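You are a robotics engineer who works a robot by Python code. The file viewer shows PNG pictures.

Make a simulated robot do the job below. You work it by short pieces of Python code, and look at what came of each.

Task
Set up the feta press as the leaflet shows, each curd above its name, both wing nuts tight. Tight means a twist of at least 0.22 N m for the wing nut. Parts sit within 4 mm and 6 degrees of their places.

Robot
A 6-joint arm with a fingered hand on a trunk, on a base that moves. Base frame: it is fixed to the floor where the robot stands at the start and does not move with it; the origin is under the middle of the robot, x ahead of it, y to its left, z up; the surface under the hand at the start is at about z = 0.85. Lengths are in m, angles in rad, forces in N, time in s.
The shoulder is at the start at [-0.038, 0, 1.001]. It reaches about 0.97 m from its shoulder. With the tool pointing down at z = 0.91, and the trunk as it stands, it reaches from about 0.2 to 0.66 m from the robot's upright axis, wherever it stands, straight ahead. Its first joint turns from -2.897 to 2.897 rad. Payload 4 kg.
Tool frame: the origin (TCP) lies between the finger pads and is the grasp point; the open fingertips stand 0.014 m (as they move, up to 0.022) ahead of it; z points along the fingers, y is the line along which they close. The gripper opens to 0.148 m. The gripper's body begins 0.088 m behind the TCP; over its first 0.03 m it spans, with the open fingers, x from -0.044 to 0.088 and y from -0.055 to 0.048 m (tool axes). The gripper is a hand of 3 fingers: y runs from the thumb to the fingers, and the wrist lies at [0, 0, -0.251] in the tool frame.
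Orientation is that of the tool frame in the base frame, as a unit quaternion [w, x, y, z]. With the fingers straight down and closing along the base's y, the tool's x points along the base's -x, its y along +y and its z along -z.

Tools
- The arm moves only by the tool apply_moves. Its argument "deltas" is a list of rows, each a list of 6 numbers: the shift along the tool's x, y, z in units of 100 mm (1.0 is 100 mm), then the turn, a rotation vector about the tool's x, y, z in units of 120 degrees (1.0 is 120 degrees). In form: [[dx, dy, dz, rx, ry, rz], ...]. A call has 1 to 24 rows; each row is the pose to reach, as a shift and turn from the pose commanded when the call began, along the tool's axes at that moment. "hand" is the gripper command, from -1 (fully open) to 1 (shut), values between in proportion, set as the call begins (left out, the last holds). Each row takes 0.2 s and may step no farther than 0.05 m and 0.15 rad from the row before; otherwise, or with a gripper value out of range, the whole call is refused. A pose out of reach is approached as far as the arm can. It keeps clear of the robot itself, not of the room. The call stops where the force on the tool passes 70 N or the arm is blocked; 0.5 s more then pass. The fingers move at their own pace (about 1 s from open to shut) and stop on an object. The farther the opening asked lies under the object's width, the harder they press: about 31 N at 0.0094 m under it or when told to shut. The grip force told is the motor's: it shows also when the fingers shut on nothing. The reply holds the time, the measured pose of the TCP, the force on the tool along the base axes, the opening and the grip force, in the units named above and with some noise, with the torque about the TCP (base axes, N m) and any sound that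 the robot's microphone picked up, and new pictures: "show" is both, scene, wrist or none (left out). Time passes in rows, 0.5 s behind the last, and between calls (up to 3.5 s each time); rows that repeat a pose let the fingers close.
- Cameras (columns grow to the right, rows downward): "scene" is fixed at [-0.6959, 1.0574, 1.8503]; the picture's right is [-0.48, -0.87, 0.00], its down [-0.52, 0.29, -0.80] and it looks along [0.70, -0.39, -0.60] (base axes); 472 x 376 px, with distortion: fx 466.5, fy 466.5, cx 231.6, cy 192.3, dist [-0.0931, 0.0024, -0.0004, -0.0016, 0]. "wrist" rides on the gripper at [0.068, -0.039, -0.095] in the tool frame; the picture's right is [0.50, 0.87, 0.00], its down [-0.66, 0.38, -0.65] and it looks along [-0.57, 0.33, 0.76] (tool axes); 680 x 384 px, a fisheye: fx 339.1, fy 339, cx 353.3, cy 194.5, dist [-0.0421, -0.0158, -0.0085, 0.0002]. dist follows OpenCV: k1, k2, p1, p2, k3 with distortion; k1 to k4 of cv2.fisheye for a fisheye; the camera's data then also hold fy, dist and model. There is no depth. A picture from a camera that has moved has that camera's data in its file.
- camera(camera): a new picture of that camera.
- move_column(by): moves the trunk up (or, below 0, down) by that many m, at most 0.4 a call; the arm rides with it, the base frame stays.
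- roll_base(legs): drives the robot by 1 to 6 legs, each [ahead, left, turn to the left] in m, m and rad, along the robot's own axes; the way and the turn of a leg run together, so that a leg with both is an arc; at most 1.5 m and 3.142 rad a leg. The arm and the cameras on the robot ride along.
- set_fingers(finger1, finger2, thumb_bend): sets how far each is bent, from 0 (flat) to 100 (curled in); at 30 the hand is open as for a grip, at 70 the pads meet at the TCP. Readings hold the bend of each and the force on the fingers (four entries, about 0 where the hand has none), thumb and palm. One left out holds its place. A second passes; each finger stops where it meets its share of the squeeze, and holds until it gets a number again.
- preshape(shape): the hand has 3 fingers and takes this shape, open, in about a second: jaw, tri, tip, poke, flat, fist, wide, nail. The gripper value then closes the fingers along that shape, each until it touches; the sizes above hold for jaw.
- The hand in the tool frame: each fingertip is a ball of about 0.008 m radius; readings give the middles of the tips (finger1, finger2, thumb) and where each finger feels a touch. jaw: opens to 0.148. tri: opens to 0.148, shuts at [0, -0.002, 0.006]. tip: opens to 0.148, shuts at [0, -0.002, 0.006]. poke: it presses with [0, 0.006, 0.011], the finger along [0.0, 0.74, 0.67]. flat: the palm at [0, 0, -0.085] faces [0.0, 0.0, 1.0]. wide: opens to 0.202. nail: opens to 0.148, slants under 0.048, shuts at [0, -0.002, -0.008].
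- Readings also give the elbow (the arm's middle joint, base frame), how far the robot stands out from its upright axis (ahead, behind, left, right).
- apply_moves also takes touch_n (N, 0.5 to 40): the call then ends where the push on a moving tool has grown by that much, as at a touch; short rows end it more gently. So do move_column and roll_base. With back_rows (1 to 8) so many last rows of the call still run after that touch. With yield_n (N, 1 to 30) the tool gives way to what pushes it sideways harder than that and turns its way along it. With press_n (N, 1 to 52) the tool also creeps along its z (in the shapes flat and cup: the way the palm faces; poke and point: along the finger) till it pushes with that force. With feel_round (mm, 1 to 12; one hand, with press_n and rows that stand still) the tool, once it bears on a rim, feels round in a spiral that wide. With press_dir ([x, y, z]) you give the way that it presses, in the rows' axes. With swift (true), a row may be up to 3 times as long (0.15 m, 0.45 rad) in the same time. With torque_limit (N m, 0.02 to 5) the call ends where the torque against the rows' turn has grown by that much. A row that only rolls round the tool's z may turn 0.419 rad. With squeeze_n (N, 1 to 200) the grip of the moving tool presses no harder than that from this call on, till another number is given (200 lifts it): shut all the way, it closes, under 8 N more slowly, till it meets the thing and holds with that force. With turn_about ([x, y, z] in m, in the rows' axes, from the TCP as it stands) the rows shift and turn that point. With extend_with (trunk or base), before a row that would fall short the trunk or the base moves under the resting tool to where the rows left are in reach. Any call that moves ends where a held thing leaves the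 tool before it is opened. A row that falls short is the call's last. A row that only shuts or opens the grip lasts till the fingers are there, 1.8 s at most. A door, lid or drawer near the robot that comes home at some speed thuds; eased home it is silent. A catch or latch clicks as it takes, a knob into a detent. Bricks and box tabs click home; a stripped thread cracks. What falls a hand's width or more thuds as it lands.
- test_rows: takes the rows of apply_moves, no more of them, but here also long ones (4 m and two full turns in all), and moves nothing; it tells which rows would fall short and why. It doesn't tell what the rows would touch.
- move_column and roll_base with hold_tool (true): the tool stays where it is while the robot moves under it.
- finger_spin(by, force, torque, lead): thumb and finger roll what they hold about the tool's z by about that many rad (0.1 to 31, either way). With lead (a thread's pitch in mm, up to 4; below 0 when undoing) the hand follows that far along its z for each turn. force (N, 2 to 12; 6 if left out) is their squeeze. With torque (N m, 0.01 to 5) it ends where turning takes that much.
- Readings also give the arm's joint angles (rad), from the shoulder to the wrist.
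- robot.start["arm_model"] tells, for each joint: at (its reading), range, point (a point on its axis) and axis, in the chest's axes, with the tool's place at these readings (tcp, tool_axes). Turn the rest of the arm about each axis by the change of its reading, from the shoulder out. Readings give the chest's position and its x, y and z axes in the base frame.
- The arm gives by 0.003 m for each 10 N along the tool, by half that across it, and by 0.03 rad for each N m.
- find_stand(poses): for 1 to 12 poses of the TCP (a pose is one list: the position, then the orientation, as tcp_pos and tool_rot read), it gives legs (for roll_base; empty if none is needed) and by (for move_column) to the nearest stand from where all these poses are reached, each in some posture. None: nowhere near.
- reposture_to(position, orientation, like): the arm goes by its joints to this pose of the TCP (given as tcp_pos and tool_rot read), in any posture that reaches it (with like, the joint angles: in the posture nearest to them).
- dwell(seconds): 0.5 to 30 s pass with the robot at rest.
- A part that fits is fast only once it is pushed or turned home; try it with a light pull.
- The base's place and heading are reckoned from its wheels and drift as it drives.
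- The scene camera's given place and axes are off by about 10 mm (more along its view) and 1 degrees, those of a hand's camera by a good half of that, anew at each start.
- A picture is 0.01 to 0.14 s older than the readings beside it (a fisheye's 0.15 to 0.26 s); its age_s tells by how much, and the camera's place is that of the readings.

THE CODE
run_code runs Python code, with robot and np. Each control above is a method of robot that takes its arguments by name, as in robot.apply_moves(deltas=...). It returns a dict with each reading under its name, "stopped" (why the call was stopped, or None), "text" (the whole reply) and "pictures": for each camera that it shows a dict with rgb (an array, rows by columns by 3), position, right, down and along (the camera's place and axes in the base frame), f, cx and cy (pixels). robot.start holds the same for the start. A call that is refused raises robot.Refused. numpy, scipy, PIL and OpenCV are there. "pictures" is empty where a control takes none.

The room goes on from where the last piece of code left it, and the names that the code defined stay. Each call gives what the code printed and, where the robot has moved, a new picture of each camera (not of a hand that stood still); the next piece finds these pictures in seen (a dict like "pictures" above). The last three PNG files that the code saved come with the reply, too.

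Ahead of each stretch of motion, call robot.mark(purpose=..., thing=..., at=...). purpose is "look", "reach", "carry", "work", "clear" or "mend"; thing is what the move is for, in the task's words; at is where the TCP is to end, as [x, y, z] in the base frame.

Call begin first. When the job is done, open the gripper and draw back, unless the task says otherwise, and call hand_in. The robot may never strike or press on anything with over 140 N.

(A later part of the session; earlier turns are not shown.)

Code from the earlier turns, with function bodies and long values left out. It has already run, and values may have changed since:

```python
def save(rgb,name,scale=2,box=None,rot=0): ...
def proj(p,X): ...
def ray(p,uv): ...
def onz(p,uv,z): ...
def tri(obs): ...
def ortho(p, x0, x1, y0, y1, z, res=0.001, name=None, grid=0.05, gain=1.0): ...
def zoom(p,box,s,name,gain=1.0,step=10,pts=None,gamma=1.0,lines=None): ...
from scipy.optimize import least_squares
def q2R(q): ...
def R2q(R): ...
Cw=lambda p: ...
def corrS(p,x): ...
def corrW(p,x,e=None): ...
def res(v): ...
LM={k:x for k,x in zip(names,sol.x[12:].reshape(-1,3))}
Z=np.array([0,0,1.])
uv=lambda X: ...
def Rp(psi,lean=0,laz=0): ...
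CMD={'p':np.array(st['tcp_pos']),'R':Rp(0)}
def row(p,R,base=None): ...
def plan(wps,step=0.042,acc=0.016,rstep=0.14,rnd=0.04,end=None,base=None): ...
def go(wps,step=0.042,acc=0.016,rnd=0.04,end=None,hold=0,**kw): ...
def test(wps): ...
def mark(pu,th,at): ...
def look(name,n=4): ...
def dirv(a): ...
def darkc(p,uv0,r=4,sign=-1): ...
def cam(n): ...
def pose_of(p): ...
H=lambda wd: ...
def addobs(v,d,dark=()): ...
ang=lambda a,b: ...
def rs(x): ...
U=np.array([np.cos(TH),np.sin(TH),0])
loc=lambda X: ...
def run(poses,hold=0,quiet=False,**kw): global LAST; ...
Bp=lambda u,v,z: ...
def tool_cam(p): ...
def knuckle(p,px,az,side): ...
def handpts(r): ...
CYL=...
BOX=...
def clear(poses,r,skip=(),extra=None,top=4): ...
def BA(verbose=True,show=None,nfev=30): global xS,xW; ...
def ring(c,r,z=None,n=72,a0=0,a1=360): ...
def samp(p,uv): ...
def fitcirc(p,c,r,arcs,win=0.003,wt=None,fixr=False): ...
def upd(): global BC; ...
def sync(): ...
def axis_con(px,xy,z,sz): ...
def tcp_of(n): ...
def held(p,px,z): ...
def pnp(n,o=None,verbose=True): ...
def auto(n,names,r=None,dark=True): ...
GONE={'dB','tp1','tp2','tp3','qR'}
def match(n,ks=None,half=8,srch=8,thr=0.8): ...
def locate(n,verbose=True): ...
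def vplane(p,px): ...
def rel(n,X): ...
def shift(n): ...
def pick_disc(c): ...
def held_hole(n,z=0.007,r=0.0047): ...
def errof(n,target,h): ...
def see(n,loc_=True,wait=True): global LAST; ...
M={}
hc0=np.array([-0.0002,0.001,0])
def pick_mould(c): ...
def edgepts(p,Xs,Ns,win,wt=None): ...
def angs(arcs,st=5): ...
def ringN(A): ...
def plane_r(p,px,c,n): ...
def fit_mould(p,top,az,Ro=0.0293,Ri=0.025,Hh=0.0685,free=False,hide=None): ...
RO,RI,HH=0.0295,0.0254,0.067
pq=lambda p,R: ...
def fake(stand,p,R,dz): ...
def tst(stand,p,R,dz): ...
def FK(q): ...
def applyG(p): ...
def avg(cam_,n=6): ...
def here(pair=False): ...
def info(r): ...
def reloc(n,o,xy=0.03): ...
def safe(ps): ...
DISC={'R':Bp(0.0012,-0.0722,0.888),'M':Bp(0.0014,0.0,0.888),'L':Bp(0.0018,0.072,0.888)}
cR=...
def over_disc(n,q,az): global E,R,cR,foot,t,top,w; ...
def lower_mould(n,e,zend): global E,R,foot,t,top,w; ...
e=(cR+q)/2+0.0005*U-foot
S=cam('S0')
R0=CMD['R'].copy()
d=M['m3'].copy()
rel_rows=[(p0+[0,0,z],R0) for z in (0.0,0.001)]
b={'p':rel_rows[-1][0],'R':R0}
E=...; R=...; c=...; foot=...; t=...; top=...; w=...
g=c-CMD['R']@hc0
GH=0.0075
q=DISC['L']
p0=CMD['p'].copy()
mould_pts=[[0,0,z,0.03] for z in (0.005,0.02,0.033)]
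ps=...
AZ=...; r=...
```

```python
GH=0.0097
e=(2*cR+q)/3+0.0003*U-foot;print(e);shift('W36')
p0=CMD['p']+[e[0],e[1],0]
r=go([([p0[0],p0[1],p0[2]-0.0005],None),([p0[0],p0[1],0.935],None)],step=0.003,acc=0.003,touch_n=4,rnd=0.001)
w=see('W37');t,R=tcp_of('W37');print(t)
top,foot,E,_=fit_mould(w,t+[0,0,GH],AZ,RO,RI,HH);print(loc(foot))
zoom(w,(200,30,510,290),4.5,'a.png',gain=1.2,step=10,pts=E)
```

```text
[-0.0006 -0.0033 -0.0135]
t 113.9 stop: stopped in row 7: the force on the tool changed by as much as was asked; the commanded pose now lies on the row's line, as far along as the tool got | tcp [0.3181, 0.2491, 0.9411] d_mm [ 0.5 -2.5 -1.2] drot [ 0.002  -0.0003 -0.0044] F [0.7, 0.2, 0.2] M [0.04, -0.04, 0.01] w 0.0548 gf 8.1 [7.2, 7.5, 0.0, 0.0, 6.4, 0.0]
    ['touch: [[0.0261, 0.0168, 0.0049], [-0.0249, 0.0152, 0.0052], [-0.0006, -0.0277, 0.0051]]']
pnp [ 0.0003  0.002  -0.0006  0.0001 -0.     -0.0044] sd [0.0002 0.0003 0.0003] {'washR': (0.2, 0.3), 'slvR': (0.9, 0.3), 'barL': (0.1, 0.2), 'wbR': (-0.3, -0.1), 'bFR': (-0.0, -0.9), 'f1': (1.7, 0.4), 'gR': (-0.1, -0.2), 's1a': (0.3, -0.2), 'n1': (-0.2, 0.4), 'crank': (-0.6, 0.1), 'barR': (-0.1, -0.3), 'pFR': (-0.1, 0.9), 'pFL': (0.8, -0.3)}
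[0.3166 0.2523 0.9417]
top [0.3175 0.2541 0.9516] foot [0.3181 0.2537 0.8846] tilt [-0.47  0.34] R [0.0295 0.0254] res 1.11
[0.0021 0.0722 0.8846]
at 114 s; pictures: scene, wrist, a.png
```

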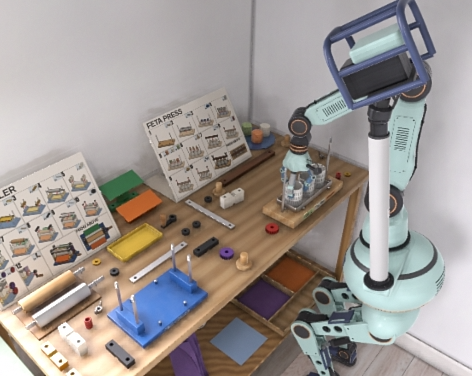

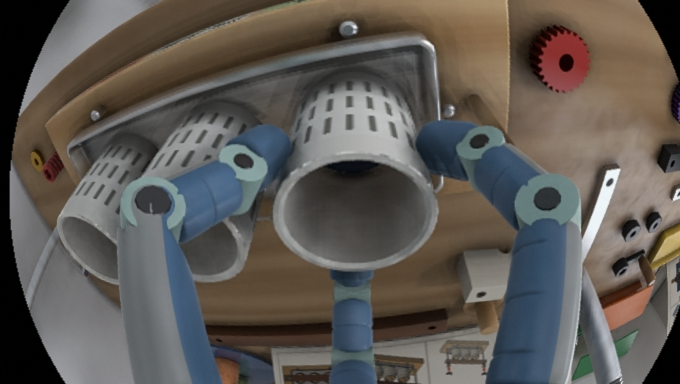

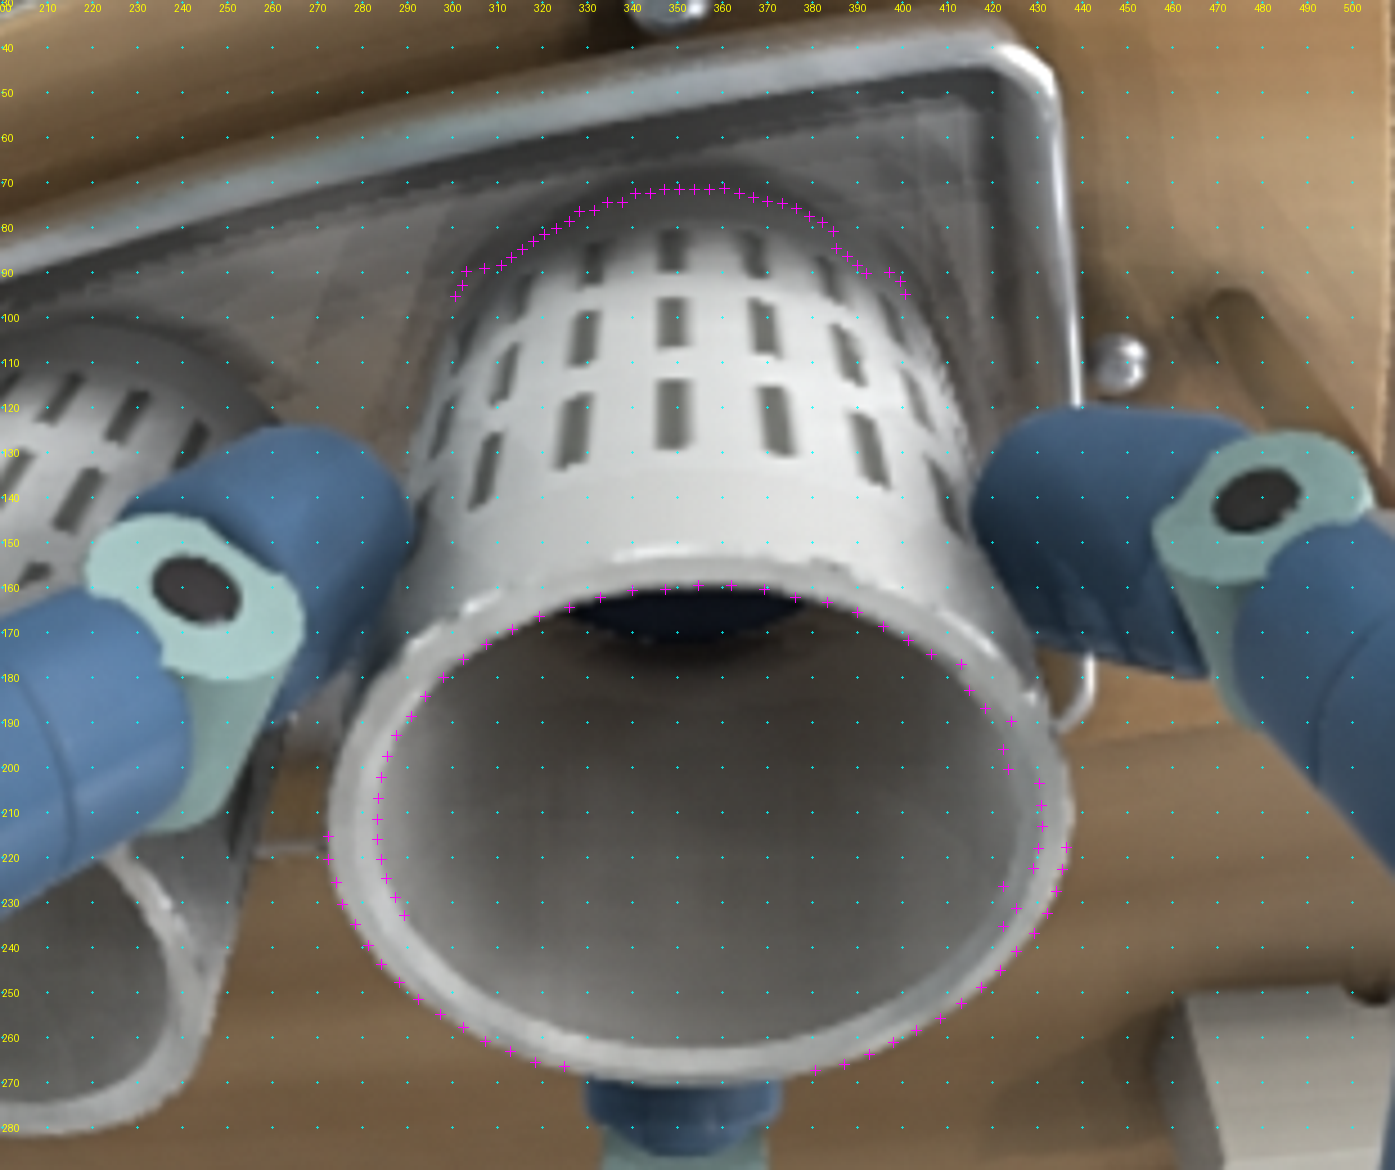

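```python
shift('W37');S=cam('S0')
CYL['mL']=(0.002,0.072,0.03,0.952)
br,r1=tri([(S,(251.5,155.5)),(cam('W1'),(258.3,242.5)),(cam('W0'),(166.7,211.5))]);bl,r2=tri([(S,(176.5,202)),(cam('W0'),(385,238.5)),(cam('W26'),(430,305))]);print(loc(br),r1,loc(bl),r2)
f=lambda x:np.r_[proj(S,br+x[0]*U+x[1]*Z)[0]-(224.5,86.5),proj(S,bl+x[0]*U+x[1]*Z)[0]-(142.7,122.3)]
s=least_squares(f,[0.1,0.25]);print(s.x,s.fun)
ub=loc(br)[0]
for i in range(8): BOX['leaf%d'%i]=(ub+s.x[0]*i/8,0.55,loc(br)[1],loc(bl)[1],0.85+s.x[1]*(i+1)/8)
BOX['back']=(0.546,1,-1,1.2,3)
for k in ('cO','cW','cG'): CYL[k]=(*loc(LM[k])[:2],0.0237,0.9);print(k,loc(LM[k]))
CYL['f3']=(*loc(LM['f3'])[:2],0.024,0.893)
p0=CMD['p'].copy();R0=CMD['R'].copy();d=LM['cO']
rel_rows=[(p0+[0,0,z],R0) for z in (0.0,0.001)]
b={'p':rel_rows[-1][0],'R':R0}
ps=plan([(p0+[0,0,0.045],R0),(Bp(0.09,0.02,0.99),Rp(-28)),(Bp(0.28,-0.19,0.96),Rp(-46)),([d[0],d[1],0.94],Rp(-52))],rnd=0.05,base=b)
if clear(rel_rows+ps,0.044,skip=['tray','board','mL'])>0.003 and safe(ps):
    mark('clear','mould',p0+[0,0,0.04])
    r=run(rel_rows+ps[:2],hand=H(0.068))
    mark('reach','paprika curd',[d[0],d[1],0.897])
    r=run(ps[2:],hand=H(0.064));print(r['joint angles'])
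    w=see('W38');t,R=tcp_of('W38');print(t,t-CMD['p'])
    zoom(w,(0,0,680,384),2.3,'a.png',gain=1.3,step=20,lines=[proj(w,ring(LM[k],0.0235)) for k in ('cO','cW','cG')])
```

```text
[ 0.331  -0.1085  0.8488] [array([-0.3, -0. ]), array([-0.6,  0.5]), array([-0.1, -0.8])] [0.3296 0.3136 0.849 ] [array([-0.1,  0.1]), array([-0.3, -0.1]), array([0.1, 0.1])]
[0.145  0.2638] [ 0.3329 -0.7339 -0.4054  0.7058]
cO [ 0.3882 -0.2135  0.8951]
cW [ 0.3999 -0.2813  0.8952]
cG [ 0.4637 -0.2345  0.8951]
17 rows [('rodL', (0.006, 3)), ('mM', (0.008, 1)), ('cO', (0.029, 15)), ('cW', (0.031, 16))]
t 116.3 stop: None | tcp [0.3239, 0.249, 0.9829] d_mm [ 0.3 -2.2  0.1] drot [ 0.0016 -0.0023 -0.0006] F [0.0, 0.1, -0.9] M [0.0, 0.04, -0.02] w 0.0687 gf 0.1 [0.1, 0.0, 0.0, 0.0, 0.1, 0.0]
t 119.3 stop: None | tcp [0.7804, 0.1152, 0.9401] d_mm [ 1.5 -3.   0.1] drot [0.0017 0.0036 0.0001] F [-0.1, 0.8, 0.6] M [0.02, 0.01, 0.03] w 0.0644 gf 0.2 [0.1, 0.0, 0.1, 0.0, 0.0, 0.1]
[0.457, 0.89, 0.0, 0.487, 0.087, 1.588, -0.616]
few landmarks ['f3']
pnp [ 0.0002  0.0009 -0.0008  0.0006 -0.0004 -0.0004] sd [0.0006 0.0011 0.0012] {'f3': (0.4, -0.1)}
[0.7788 0.1172 0.9405] [-0.0001 -0.001   0.0005]
at 120 s; pictures: scene, wrist, a.png
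```

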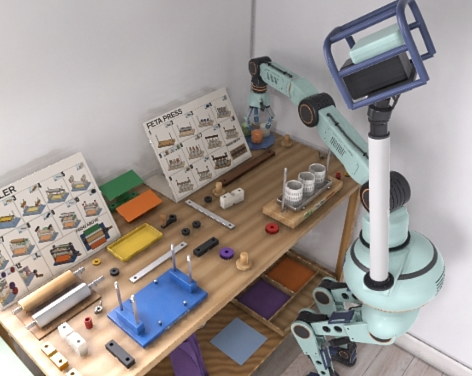

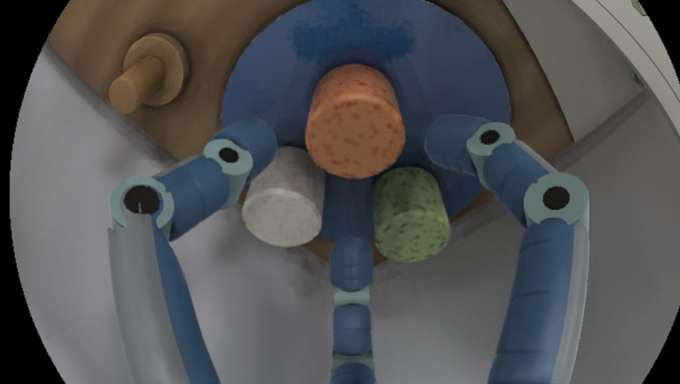

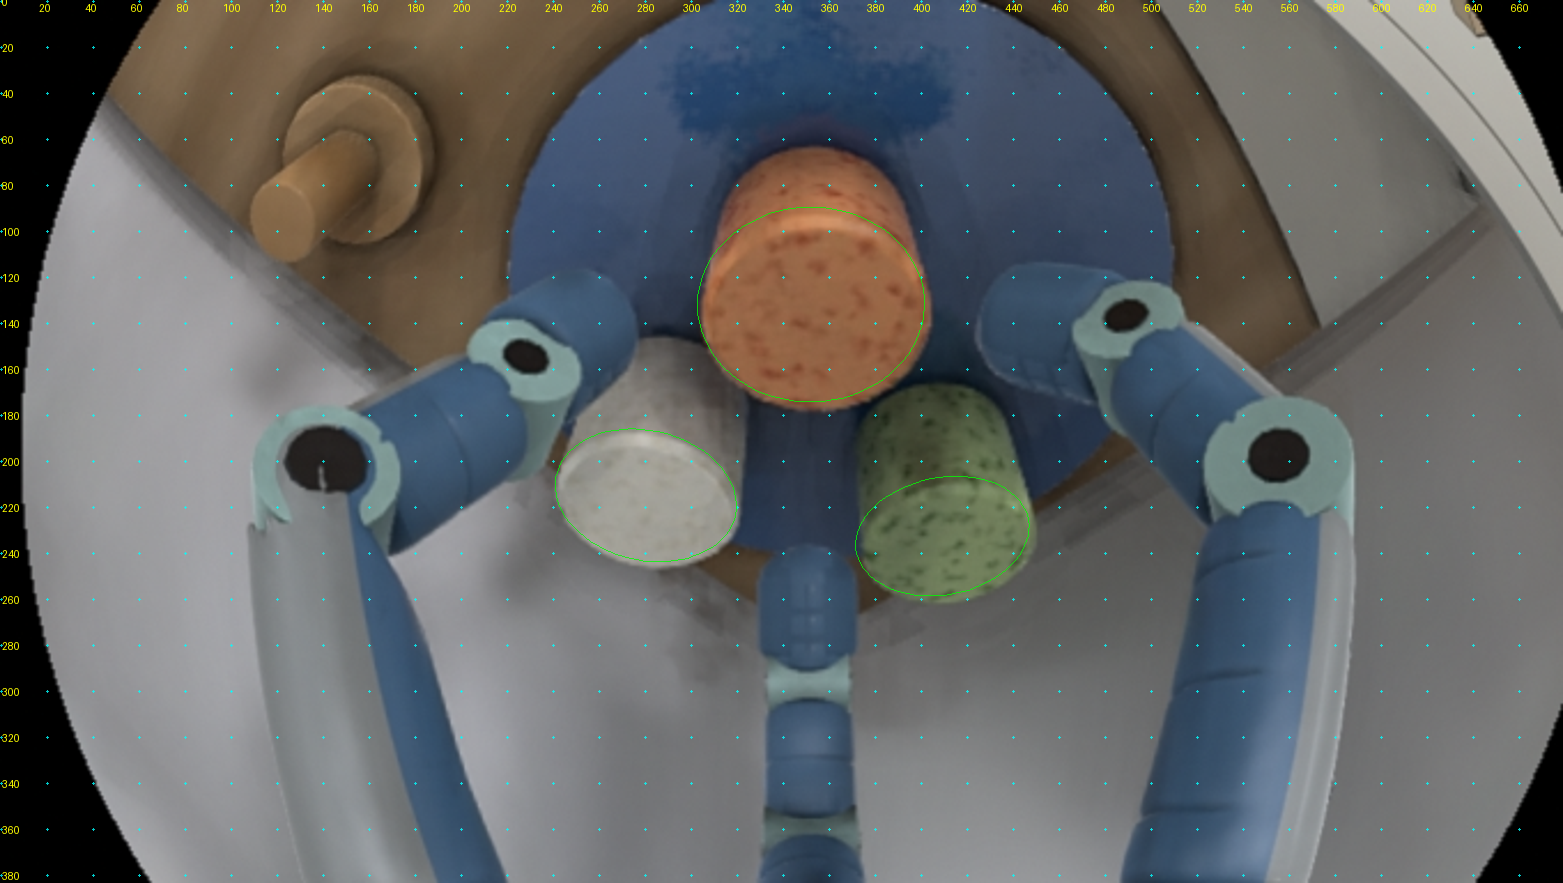

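```python
def fit_cyl(views,c,R0,zb,zt,fixz=False,arcs=None,wt=None):
    x=np.array([c[0],c[1],R0,zb,zt])
    for win in (0.004,0.002):
        E=[]
        for i,p in enumerate(views):
            dd=p['position']-np.r_[x[:2],0];az=np.degrees(np.arctan2(dd[1],dd[0]))
            a=(arcs or {}).get(i,([(100,260)],[(-70,70)]))
            for arc,j in zip(a,(4,3)):
                if not arc: continue
                N=ringN(angs([(az+u0,az+u1) for u0,u1 in arc]));E.append((p,j,edgepts(p,np.r_[x[:2],x[j]]+x[2]*N,N,win,wt)))
        f=lambda y:np.concatenate([(plane_r(p,e,np.r_[y[:2],y[j]],Z)-y[2])/0.0003 for p,j,e in E]+[(y[3:]-[zb,zt])/(1e-5 if fixz else 0.003)])
        s=least_squares(f,x,loss='soft_l1',x_scale=0.001);x=s.x
    print('cyl',x,loc(np.r_[x[:2],0])[:2],'res',np.median(np.abs(s.fun)).round(2));return x,E
xo,E=fit_cyl([w,cam('W10')],LM['cO'],0.0235,0.857,0.899)
xw,E2=fit_cyl([w,cam('W10')],LM['cW'],0.0235,0.857,0.899,arcs={0:([(100,260)],[(-20,70)])})
xg,E3=fit_cyl([w],LM['cG'],xo[2],xo[3],xo[4],fixz=True)
zoom(w,(220,40,470,280),5,'a.png',gain=1.3,step=0,pts=np.vstack([e for p,j,e in E+E2+E3 if p is w]))
```

```text
cyl [0.7794 0.1191 0.0232 0.8565 0.8989] [ 0.3889 -0.2128] res 0.96
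cyl [0.8128 0.0594 0.0216 0.8558 0.8998] [ 0.3997 -0.2804] res 2.99
cyl [0.8566 0.1261 0.0231 0.8565 0.8989] [ 0.4638 -0.2328] res 0.66
at 120 s; pictures: a.png
```

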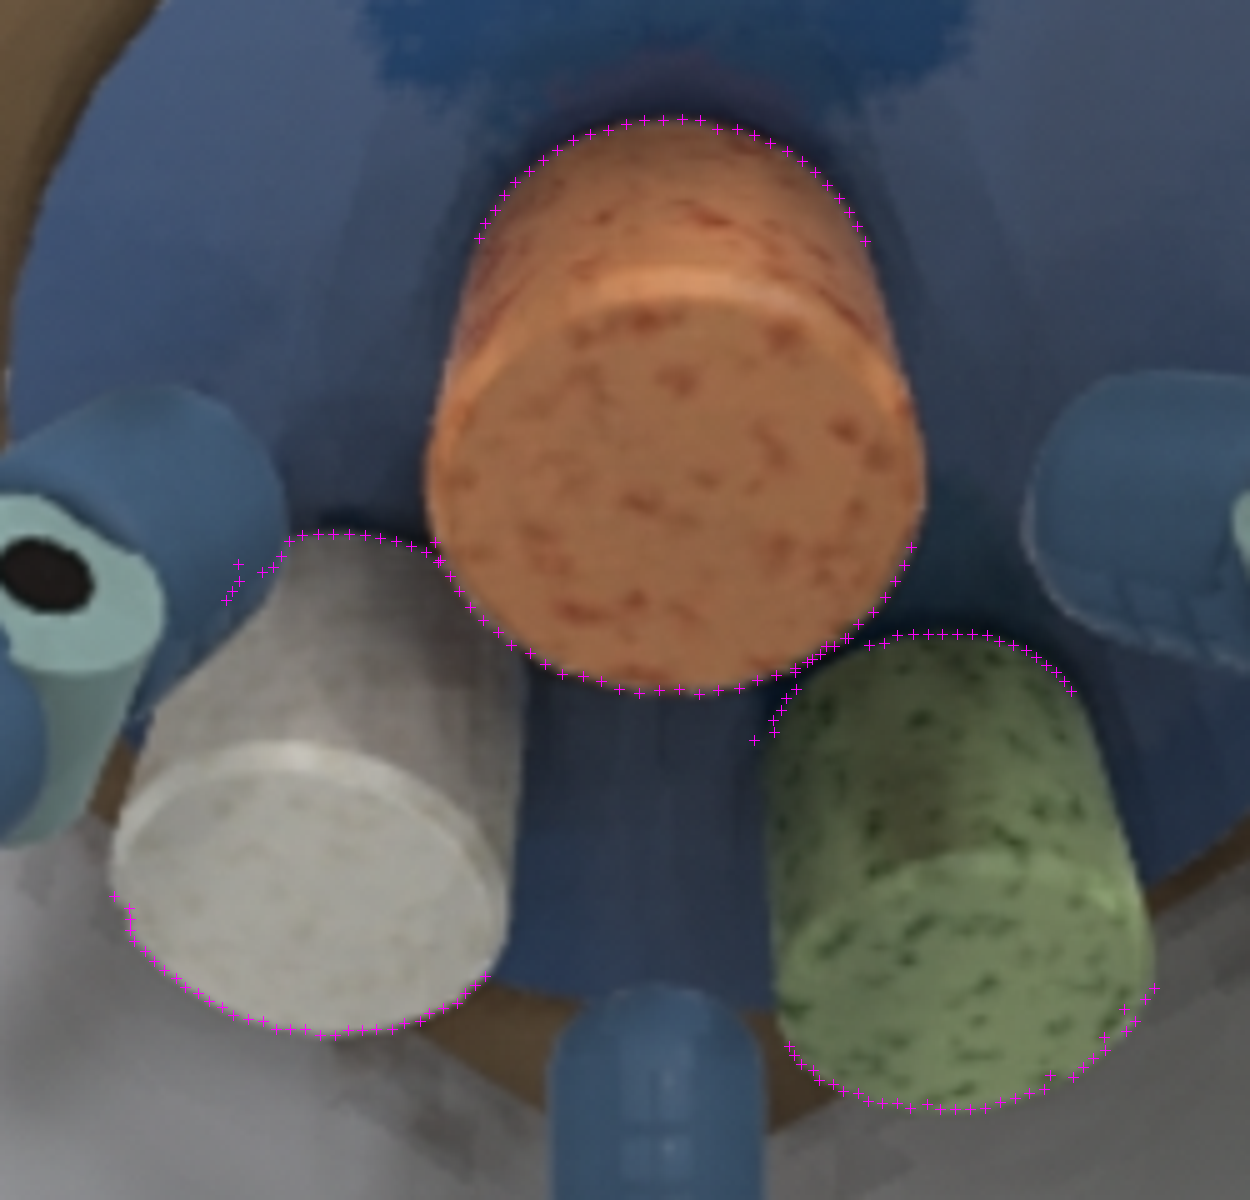

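```python
shift('W38')
def pick_curd(c,z=0.896):
    g=np.r_[c[:2],z]-CMD['R']@hc0
    go([(g,None)],step=0.018,acc=0.009,end=0.007)
    r=run([(CMD['p'],CMD['R'])],hold=5,hand=1,squeeze_n=6);print(r['fingertips']);return r
mark('reach','paprika curd',[xo[0],xo[1],0.896])
r=pick_curd(xo)
look('W39');print(here())
del CYL['cO'];GONE.add('cO')
MT={'R':Bp(0.0015,-0.0721,0.9515),'M':Bp(0.0008,-0.0012,0.9515),'L':Bp(0.0018,0.072,0.9515)}
q=MT['R'];p0=CMD['p'].copy()
curd_pts=[[0,0,z,0.0235] for z in (0.005,0.019)]
ps=plan([(p0+[-0.003,0,0.065],None),(Bp(0.11,-0.068,1.008),Rp(-40)),([q[0],q[1],1.006],None)],rnd=0.05,end=0.01)
if clear(ps,0.029,extra=curd_pts,skip=['tray','board'])>0.003 and r['finger_force']>4 and safe(ps):
    mark('carry','paprika curd',[q[0],q[1],0.968])
    r=run(ps);print(r['fingertips'])
    w=see('W40');t,R=tcp_of('W40');print(t,t-CMD['p'])
    zoom(w,(0,0,680,384),2.3,'a.png',gain=1.1,step=20,lines=[proj(w,ring(MT[k],rr)) for k in MT for rr in (RO,RI)])
```

```text
t 121.0 stop: None | tcp [0.7792, 0.1158, 0.896] d_mm [ 0.7 -2.8  0. ] drot [0.0009 0.0018 0.0028] F [0.0, -0.4, 0.4] M [-0.01, 0.03, -0.02] w 0.0644 gf 0.0 [0.0, 0.0, 0.0, 0.0, 0.0, 0.0]
t 123.3 stop: None | tcp [0.7792, 0.1157, 0.8956] d_mm [ 0.7 -2.9 -0.4] drot [0.0009 0.0018 0.0028] F [-0.3, 0.1, -0.1] M [0.03, -0.03, 0.0] w 0.0425 gf 5.9 [5.2, 4.9, 0.0, 0.1, 5.5, 0.0]
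    ['mean force: [-0.25, -0.07, 0.12]', 'touch: [[0.021, 0.0134, 0.0064], [-0.0193, 0.0119, 0.0059], [0.0005, -0.0225, 0.006]]']
[[0.0261, 0.0165, 0.0063], [-0.025, 0.0148, 0.0063], [-0.0005, -0.0272, 0.006]]
(array([0.7781, 0.1192, 0.8965]), array([[-0.6164,  0.7876,  0.0014],
       [ 0.7875,  0.6164,  0.0004],
       [-0.0005,  0.0015, -1.    ]]))
15 rows [('mR', (0.012, 14)), ('cW', (0.014, 0)), ('cG', (0.017, 0)), ('rodR', (0.026, 12))]
t 126.8 stop: None | tcp [0.3715, 0.1169, 1.0051] d_mm [ 4.3 -1.1 -0.9] drot [ 0.0019 -0.0007 -0.0022] F [-0.1, 0.2, -1.2] M [0.02, 0.01, -0.01] w 0.0425 gf 6.0 [5.8, 4.9, 0.1, 0.0, 5.5, 0.0]
    ['touch: [[0.0224, 0.0116, 0.0062], [-0.019, 0.0123, 0.005], [0.0009, -0.0215, 0.006]]']
[[0.0279, 0.0149, 0.0065], [-0.0246, 0.0145, 0.0045], [-0.0005, -0.0272, 0.006]]
pnp [ 0.0006  0.0018 -0.0002  0.0007 -0.     -0.0025] sd [0.0003 0.0005 0.0004] {'washR': (0.0, -0.0), 'slvR': (-0.4, 1.1), 'barL': (-0.2, -0.3), 'wbR': (-0.3, 0.1), 'bFR': (0.6, -0.1), 'wbL': (1.0, 0.1), 'barR': (-0.1, -0.1), 'pFR': (0.3, -0.1), 'cG': (0.4, 0.5)}
[0.3688 0.1202 1.0049] [ 0.0016  0.0022 -0.0011]
at 127 s; pictures: scene, wrist, a.png
```

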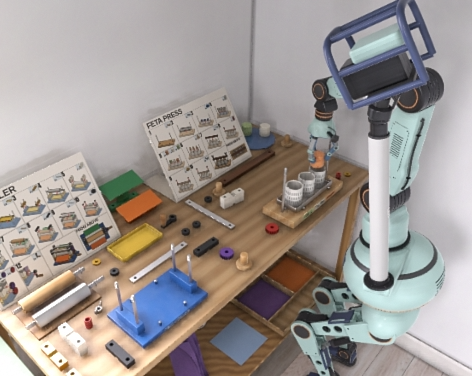

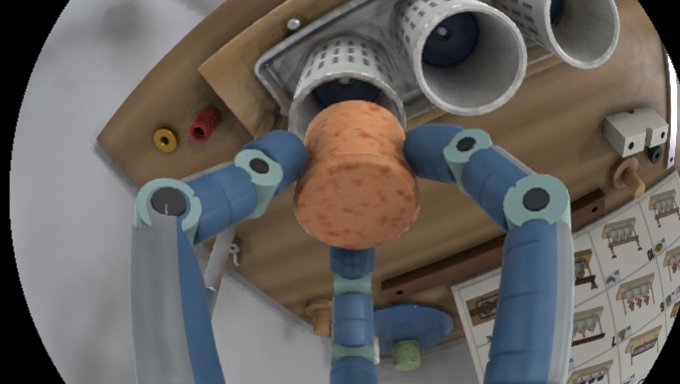

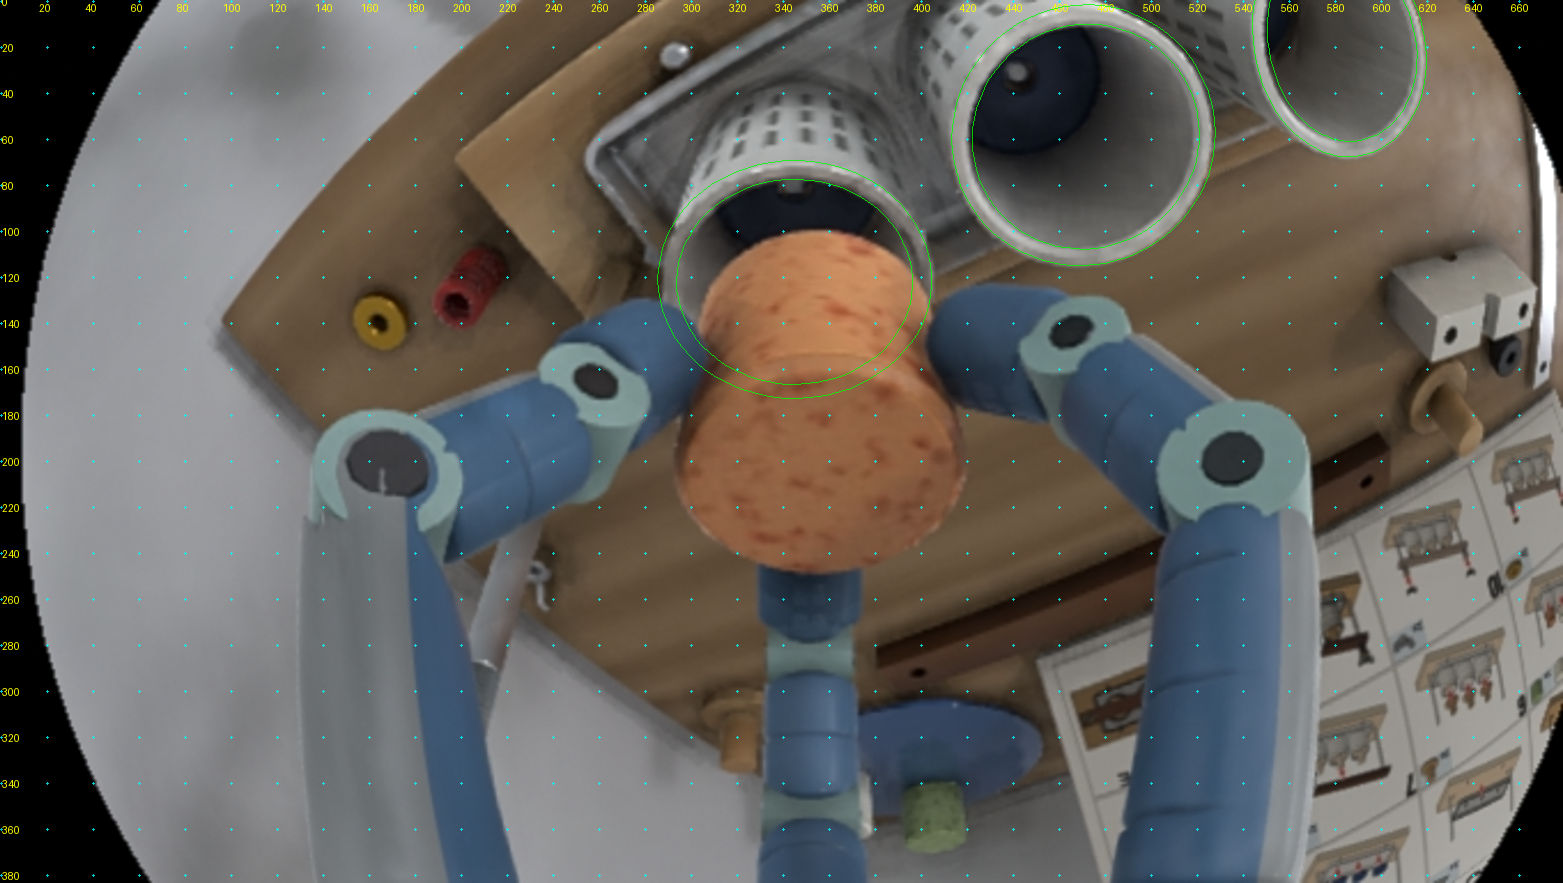

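```python
def curd_err(n,k,az,dz=(0.003,-0.040)):
    w=cam(n);t,R=tcp_of(n)
    rim=fitcirc(w,MT[k],RI,[(az-85,az+85)],win=0.002,wt=[1,1,1],fixr=True)[0]
    N=ringN(angs([(az-65,az+65)],3));ft=np.r_[t[:2],t[2]+dz[1]]
    ft=fitcirc(w,ft,0.0229,[(az-65,az+65)],win=0.004,fixr=True)[0]
    tp=fitcirc(w,np.r_[t[:2],t[2]+dz[0]],0.0229,[(az+95,az+265)],win=0.004,fixr=True)[0]
    print('rim',loc(rim),loc(MT[k]),'foot',loc(ft),'top',loc(tp))
    zoom(w,(230,40,480,280),5,'a.png',gain=1.2,step=0,lines=[proj(w,ring(rim,RI)),proj(w,ring(ft,0.0229)),proj(w,ring(tp,0.0229))])
    return rim-(2*ft+tp)/3
e=curd_err('W40','R',170);print(e)
def sink(e,zend,first=0.005,tn=3):
    p0=CMD['p']+[e[0],e[1],0]
    return go([([p0[0],p0[1],p0[2]-first],None),([p0[0],p0[1],zend],None)],step=0.005,acc=0.005,touch_n=tn,rnd=0.001)
if np.hypot(*e[:2])<0.007:
    shift('W40');r=sink(e,0.967)
    w=see('W41');print(tcp_of('W41')[0]);zoom(w,(230,40,480,280),5,'b.png',gain=1.2,step=0)
```

```text
rim [ 0.002  -0.071   0.9515] [ 0.0015 -0.0721  0.9515] foot [ 0.0061 -0.0696  0.9649] top [ 0.0064 -0.0698  1.0079]
[-0.0036 -0.0027 -0.0277]
t 129.7 stop: stopped in row 8: the force on the tool changed by as much as was asked; the commanded pose now lies on the row's line, as far along as the tool got | tcp [0.3653, 0.1134, 0.9688] d_mm [ 0.1 -4.1  0.8] drot [ 0.0044  0.0005 -0.0022] F [0.2, 0.2, 1.1] M [0.03, 0.05, -0.01] w 0.0426 gf 5.8 [7.4, 5.2, 0.0, 0.0, 5.6, 0.0]
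    ['touch: [[0.0224, 0.0133, 0.0068], [-0.02, 0.0122, 0.0051], [0.001, -0.022, 0.006]]']
pnp [-0.0007  0.0015  0.0005 -0.0007 -0.0006 -0.0026] sd [0.0003 0.0004 0.0004] {'washR': (-0.2, -0.0), 'slvR': (-0.8, 0.7), 'barL': (-0.2, 0.2), 'wbR': (-0.1, 0.0), 'bFR': (0.9, -0.0), 'f1': (0.8, -0.4), 'barR': (0.3, -0.0), 'pFR': (0.2, -0.5)}
[0.3646 0.1166 0.9685]
at 130 s; pictures: scene, wrist, a.png, b.png
```

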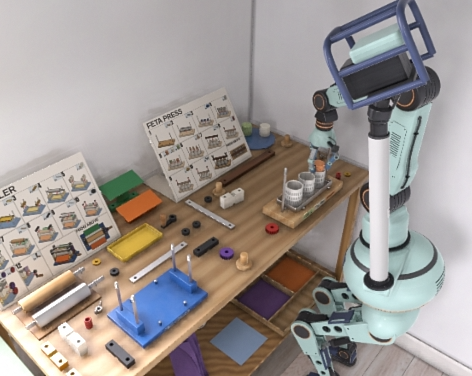

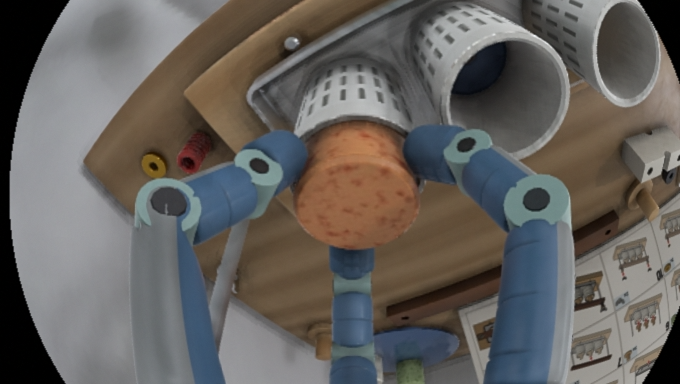

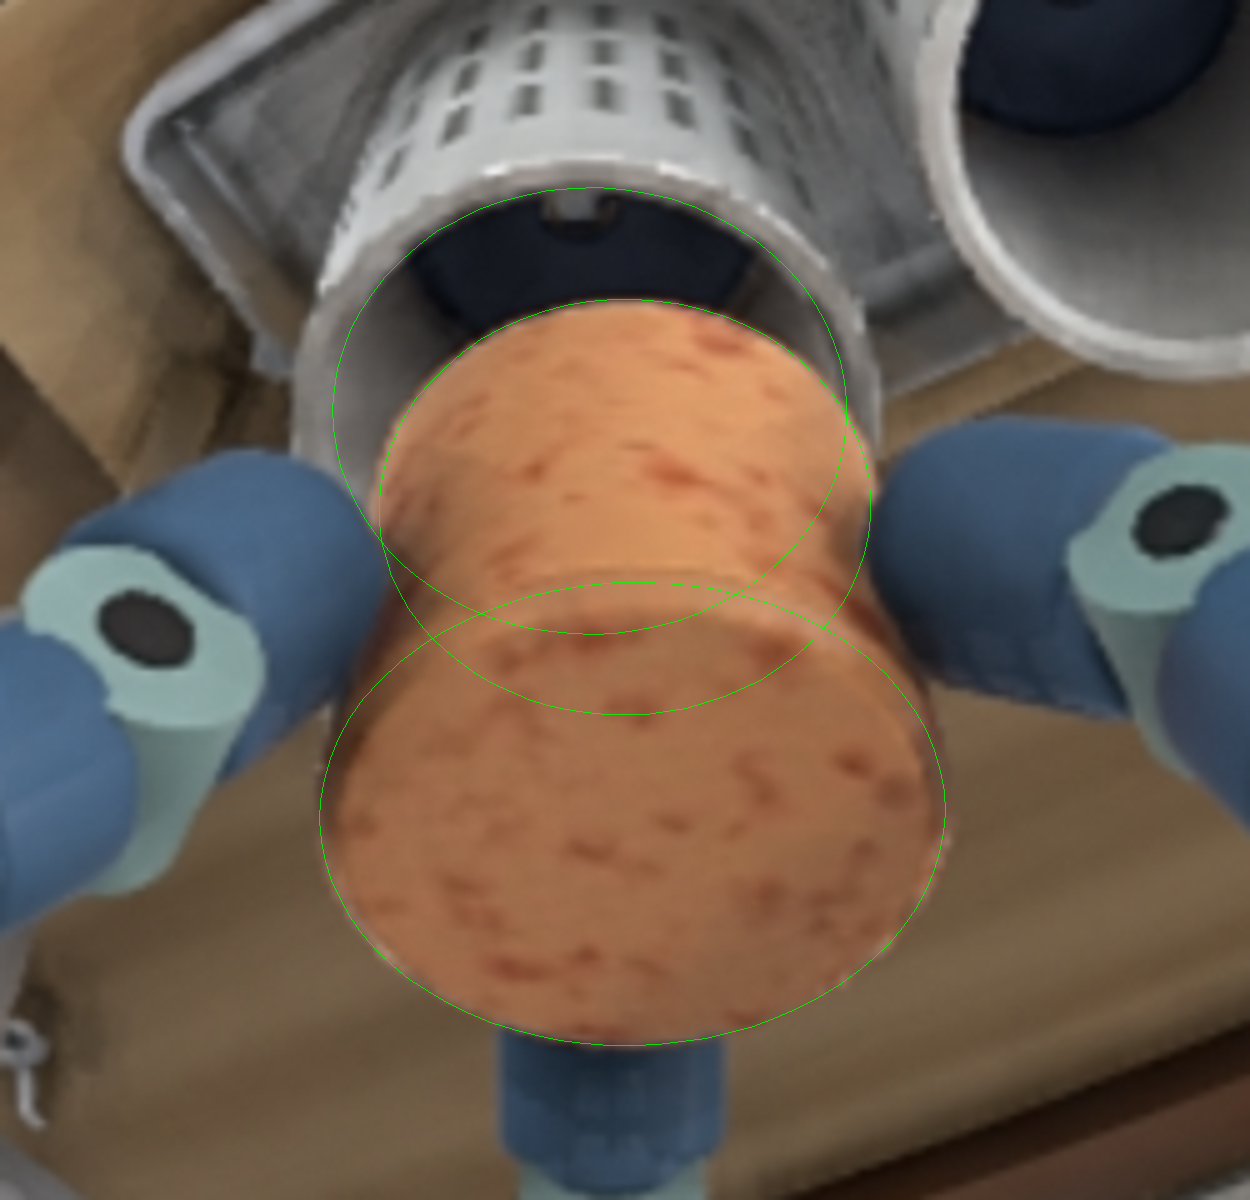

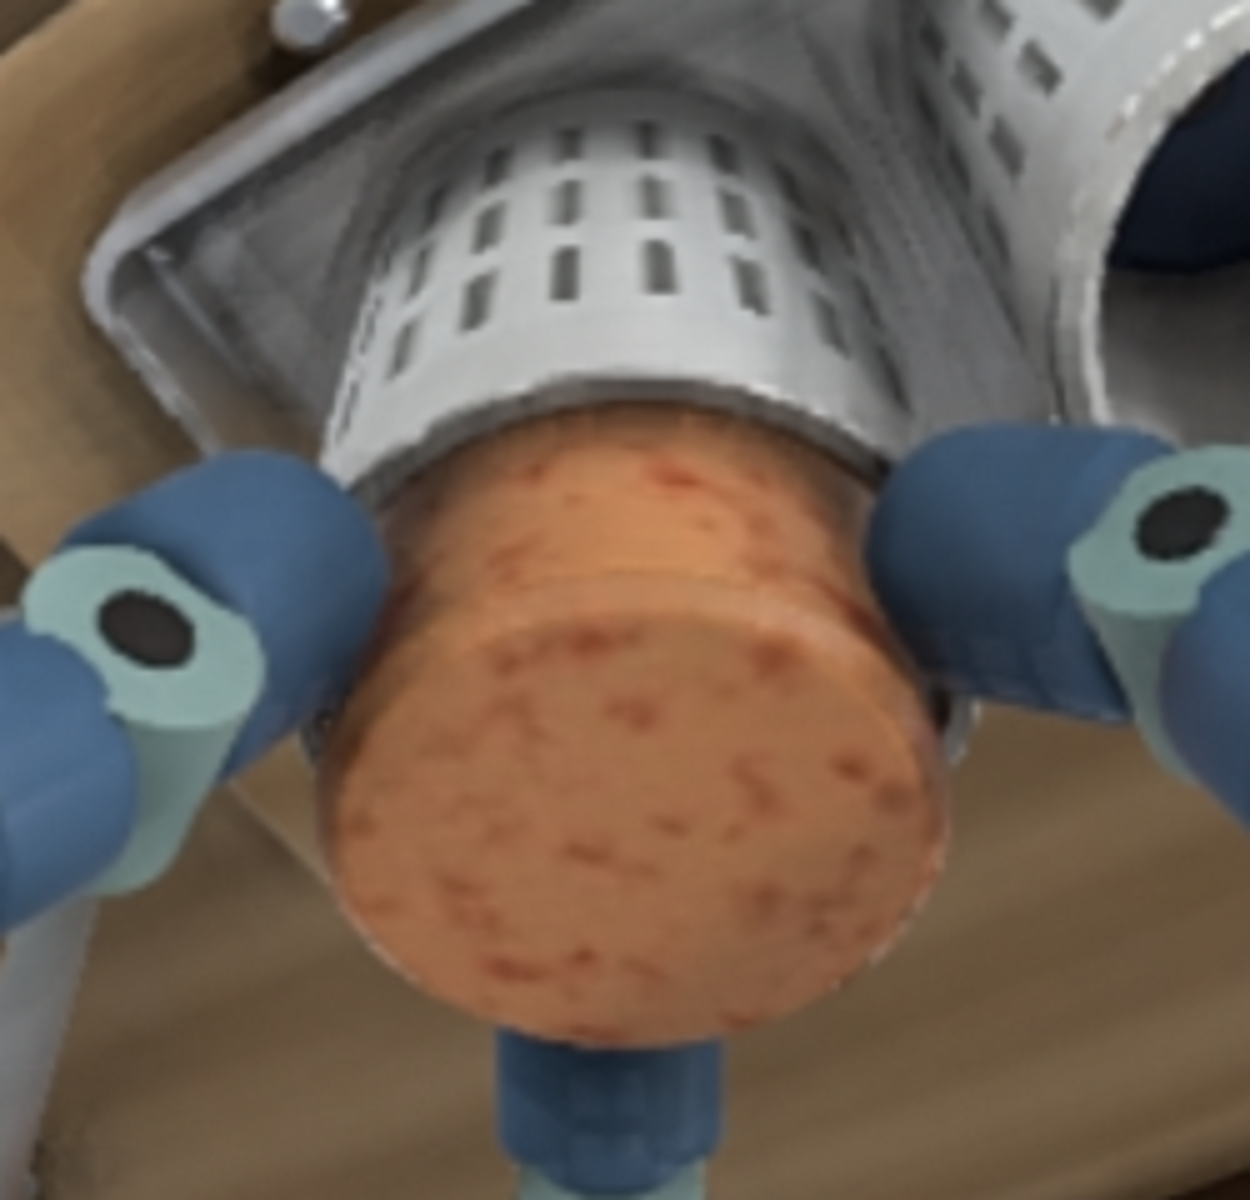

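```python
shift('W41')
CW=np.array([0.8128,0.0594,0.899]);CG=np.array([0.8566,0.1261,0.899])
def reach1(p,R): return robot.test_rows(deltas=[row(Bp(0.15,-0.1,1.0),Rp(-40)),row(p,R)])['text'].split('\n')[0][:120]
for nm,c_,ls,az in (('W',CW,(0,3,5,7,9),-10),('G',CG,(10,12,14,16,18),-10)):
    for l in ls: print(nm,l,[reach1([c_[0],c_[1],z],Rp(-40,l,az))[:22] for z in (0.893,0.94)])
print('M',reach1(MT['M']+[0,0,0.02],Rp(-40,7,-10)),'L',reach1(MT['L']+[0,0,0.02],Rp(20,16,50)))
```

```text
W 0 ['would fall short: row ', 'would fall short: row ']
W 3 ['every row is in reach', 'would fall short: row ']
W 5 ['every row is in reach', 'would fall short: row ']
W 7 ['every row is in reach', 'every row is in reach']
W 9 ['every row is in reach', 'every row is in reach']
G 10 ['would fall short: row ', 'would fall short: row ']
G 12 ['would fall short: row ', 'would fall short: row ']
G 14 ['every row is in reach', 'would fall short: row ']
G 16 ['every row is in reach', 'every row is in reach']
G 18 ['every row is in reach', 'every row is in reach']
M every row is in reach L every row is in reach
at 130 s; pictures: scene, wrist
```

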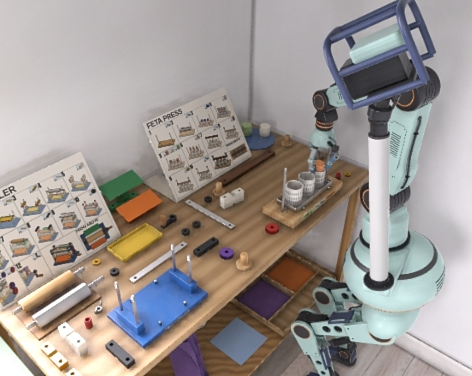

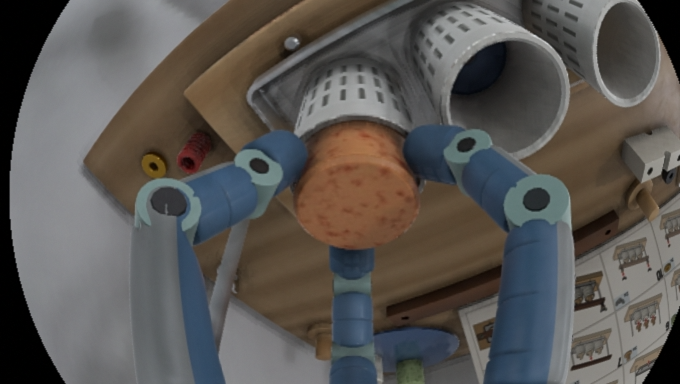

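```python
p0=CMD['p'].copy();R0=CMD['R'].copy()
mark('clear','paprika curd',p0+[0,0,0.02])
r=run([(p0+[0,0,z],R0) for z in (0.001,0.0015,0.003,0.008,0.016)],hand=H(0.064))
w=look('W42');zoom(w,(230,40,480,280),4,'b.png',gain=1.3,step=0)
RW=Rp(-40,7,-10)
ps=plan([(Bp(0.10,-0.072,0.99),None),(Bp(0.33,-0.255,0.955),Rp(-40,5,-10)),([CW[0]-0.002,CW[1],0.936],RW)],rnd=0.05)
if clear(ps,0.04,skip=['tray','board'])>0.005 and safe(ps) and r['finger_force']<1:
    mark('reach','plain curd',[CW[0],CW[1],0.896])
    r=run(ps);print(r['joint angles'])
    w=see('W43');t,R=tcp_of('W43');print(t,t-CMD['p'])
    xw,E2=fit_cyl([w],CW,xo[2],xo[3],xo[4],fixz=True)
    zoom(w,(0,0,680,384),2.3,'a.png',gain=1.3,step=20,pts=np.vstack([e for p,j,e in E2]))
```

```text
t 132.3 stop: None | tcp [0.3662, 0.1128, 0.9849] d_mm [ 1.6 -3.8  0.4] drot [ 0.0019 -0.0007 -0.0022] F [0.5, -0.7, -1.1] M [-0.01, 0.01, -0.01] w 0.0642 gf 0.1 [0.1, 0.0, 0.0, 0.0, 0.0, 0.0]
13 rows [('mM', (0.018, 0)), ('mR', (0.019, 0)), ('rodR', (0.023, 1)), ('cW', (0.024, 12))]
t 135.3 stop: None | tcp [0.8128, 0.0555, 0.9367] d_mm [ 2.  -3.9  0.7] drot [0.0006 0.0043 0.0008] F [0.2, 0.0, -0.5] M [-0.03, -0.01, 0.0] w 0.0642 gf 0.0 [0.1, 0.1, 0.0, 0.0, 0.0, 0.0]
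[0.539, 0.906, 0.0, 0.487, 0.082, 1.461, -0.904]
few landmarks []
[0.8104 0.0559 0.9355] [-0.0004 -0.0035 -0.0005]
cyl [0.8111 0.0583 0.0229 0.8565 0.8989] [ 0.3978 -0.2808] res 0.54
at 136 s; pictures: scene, wrist, b.png, a.png
```

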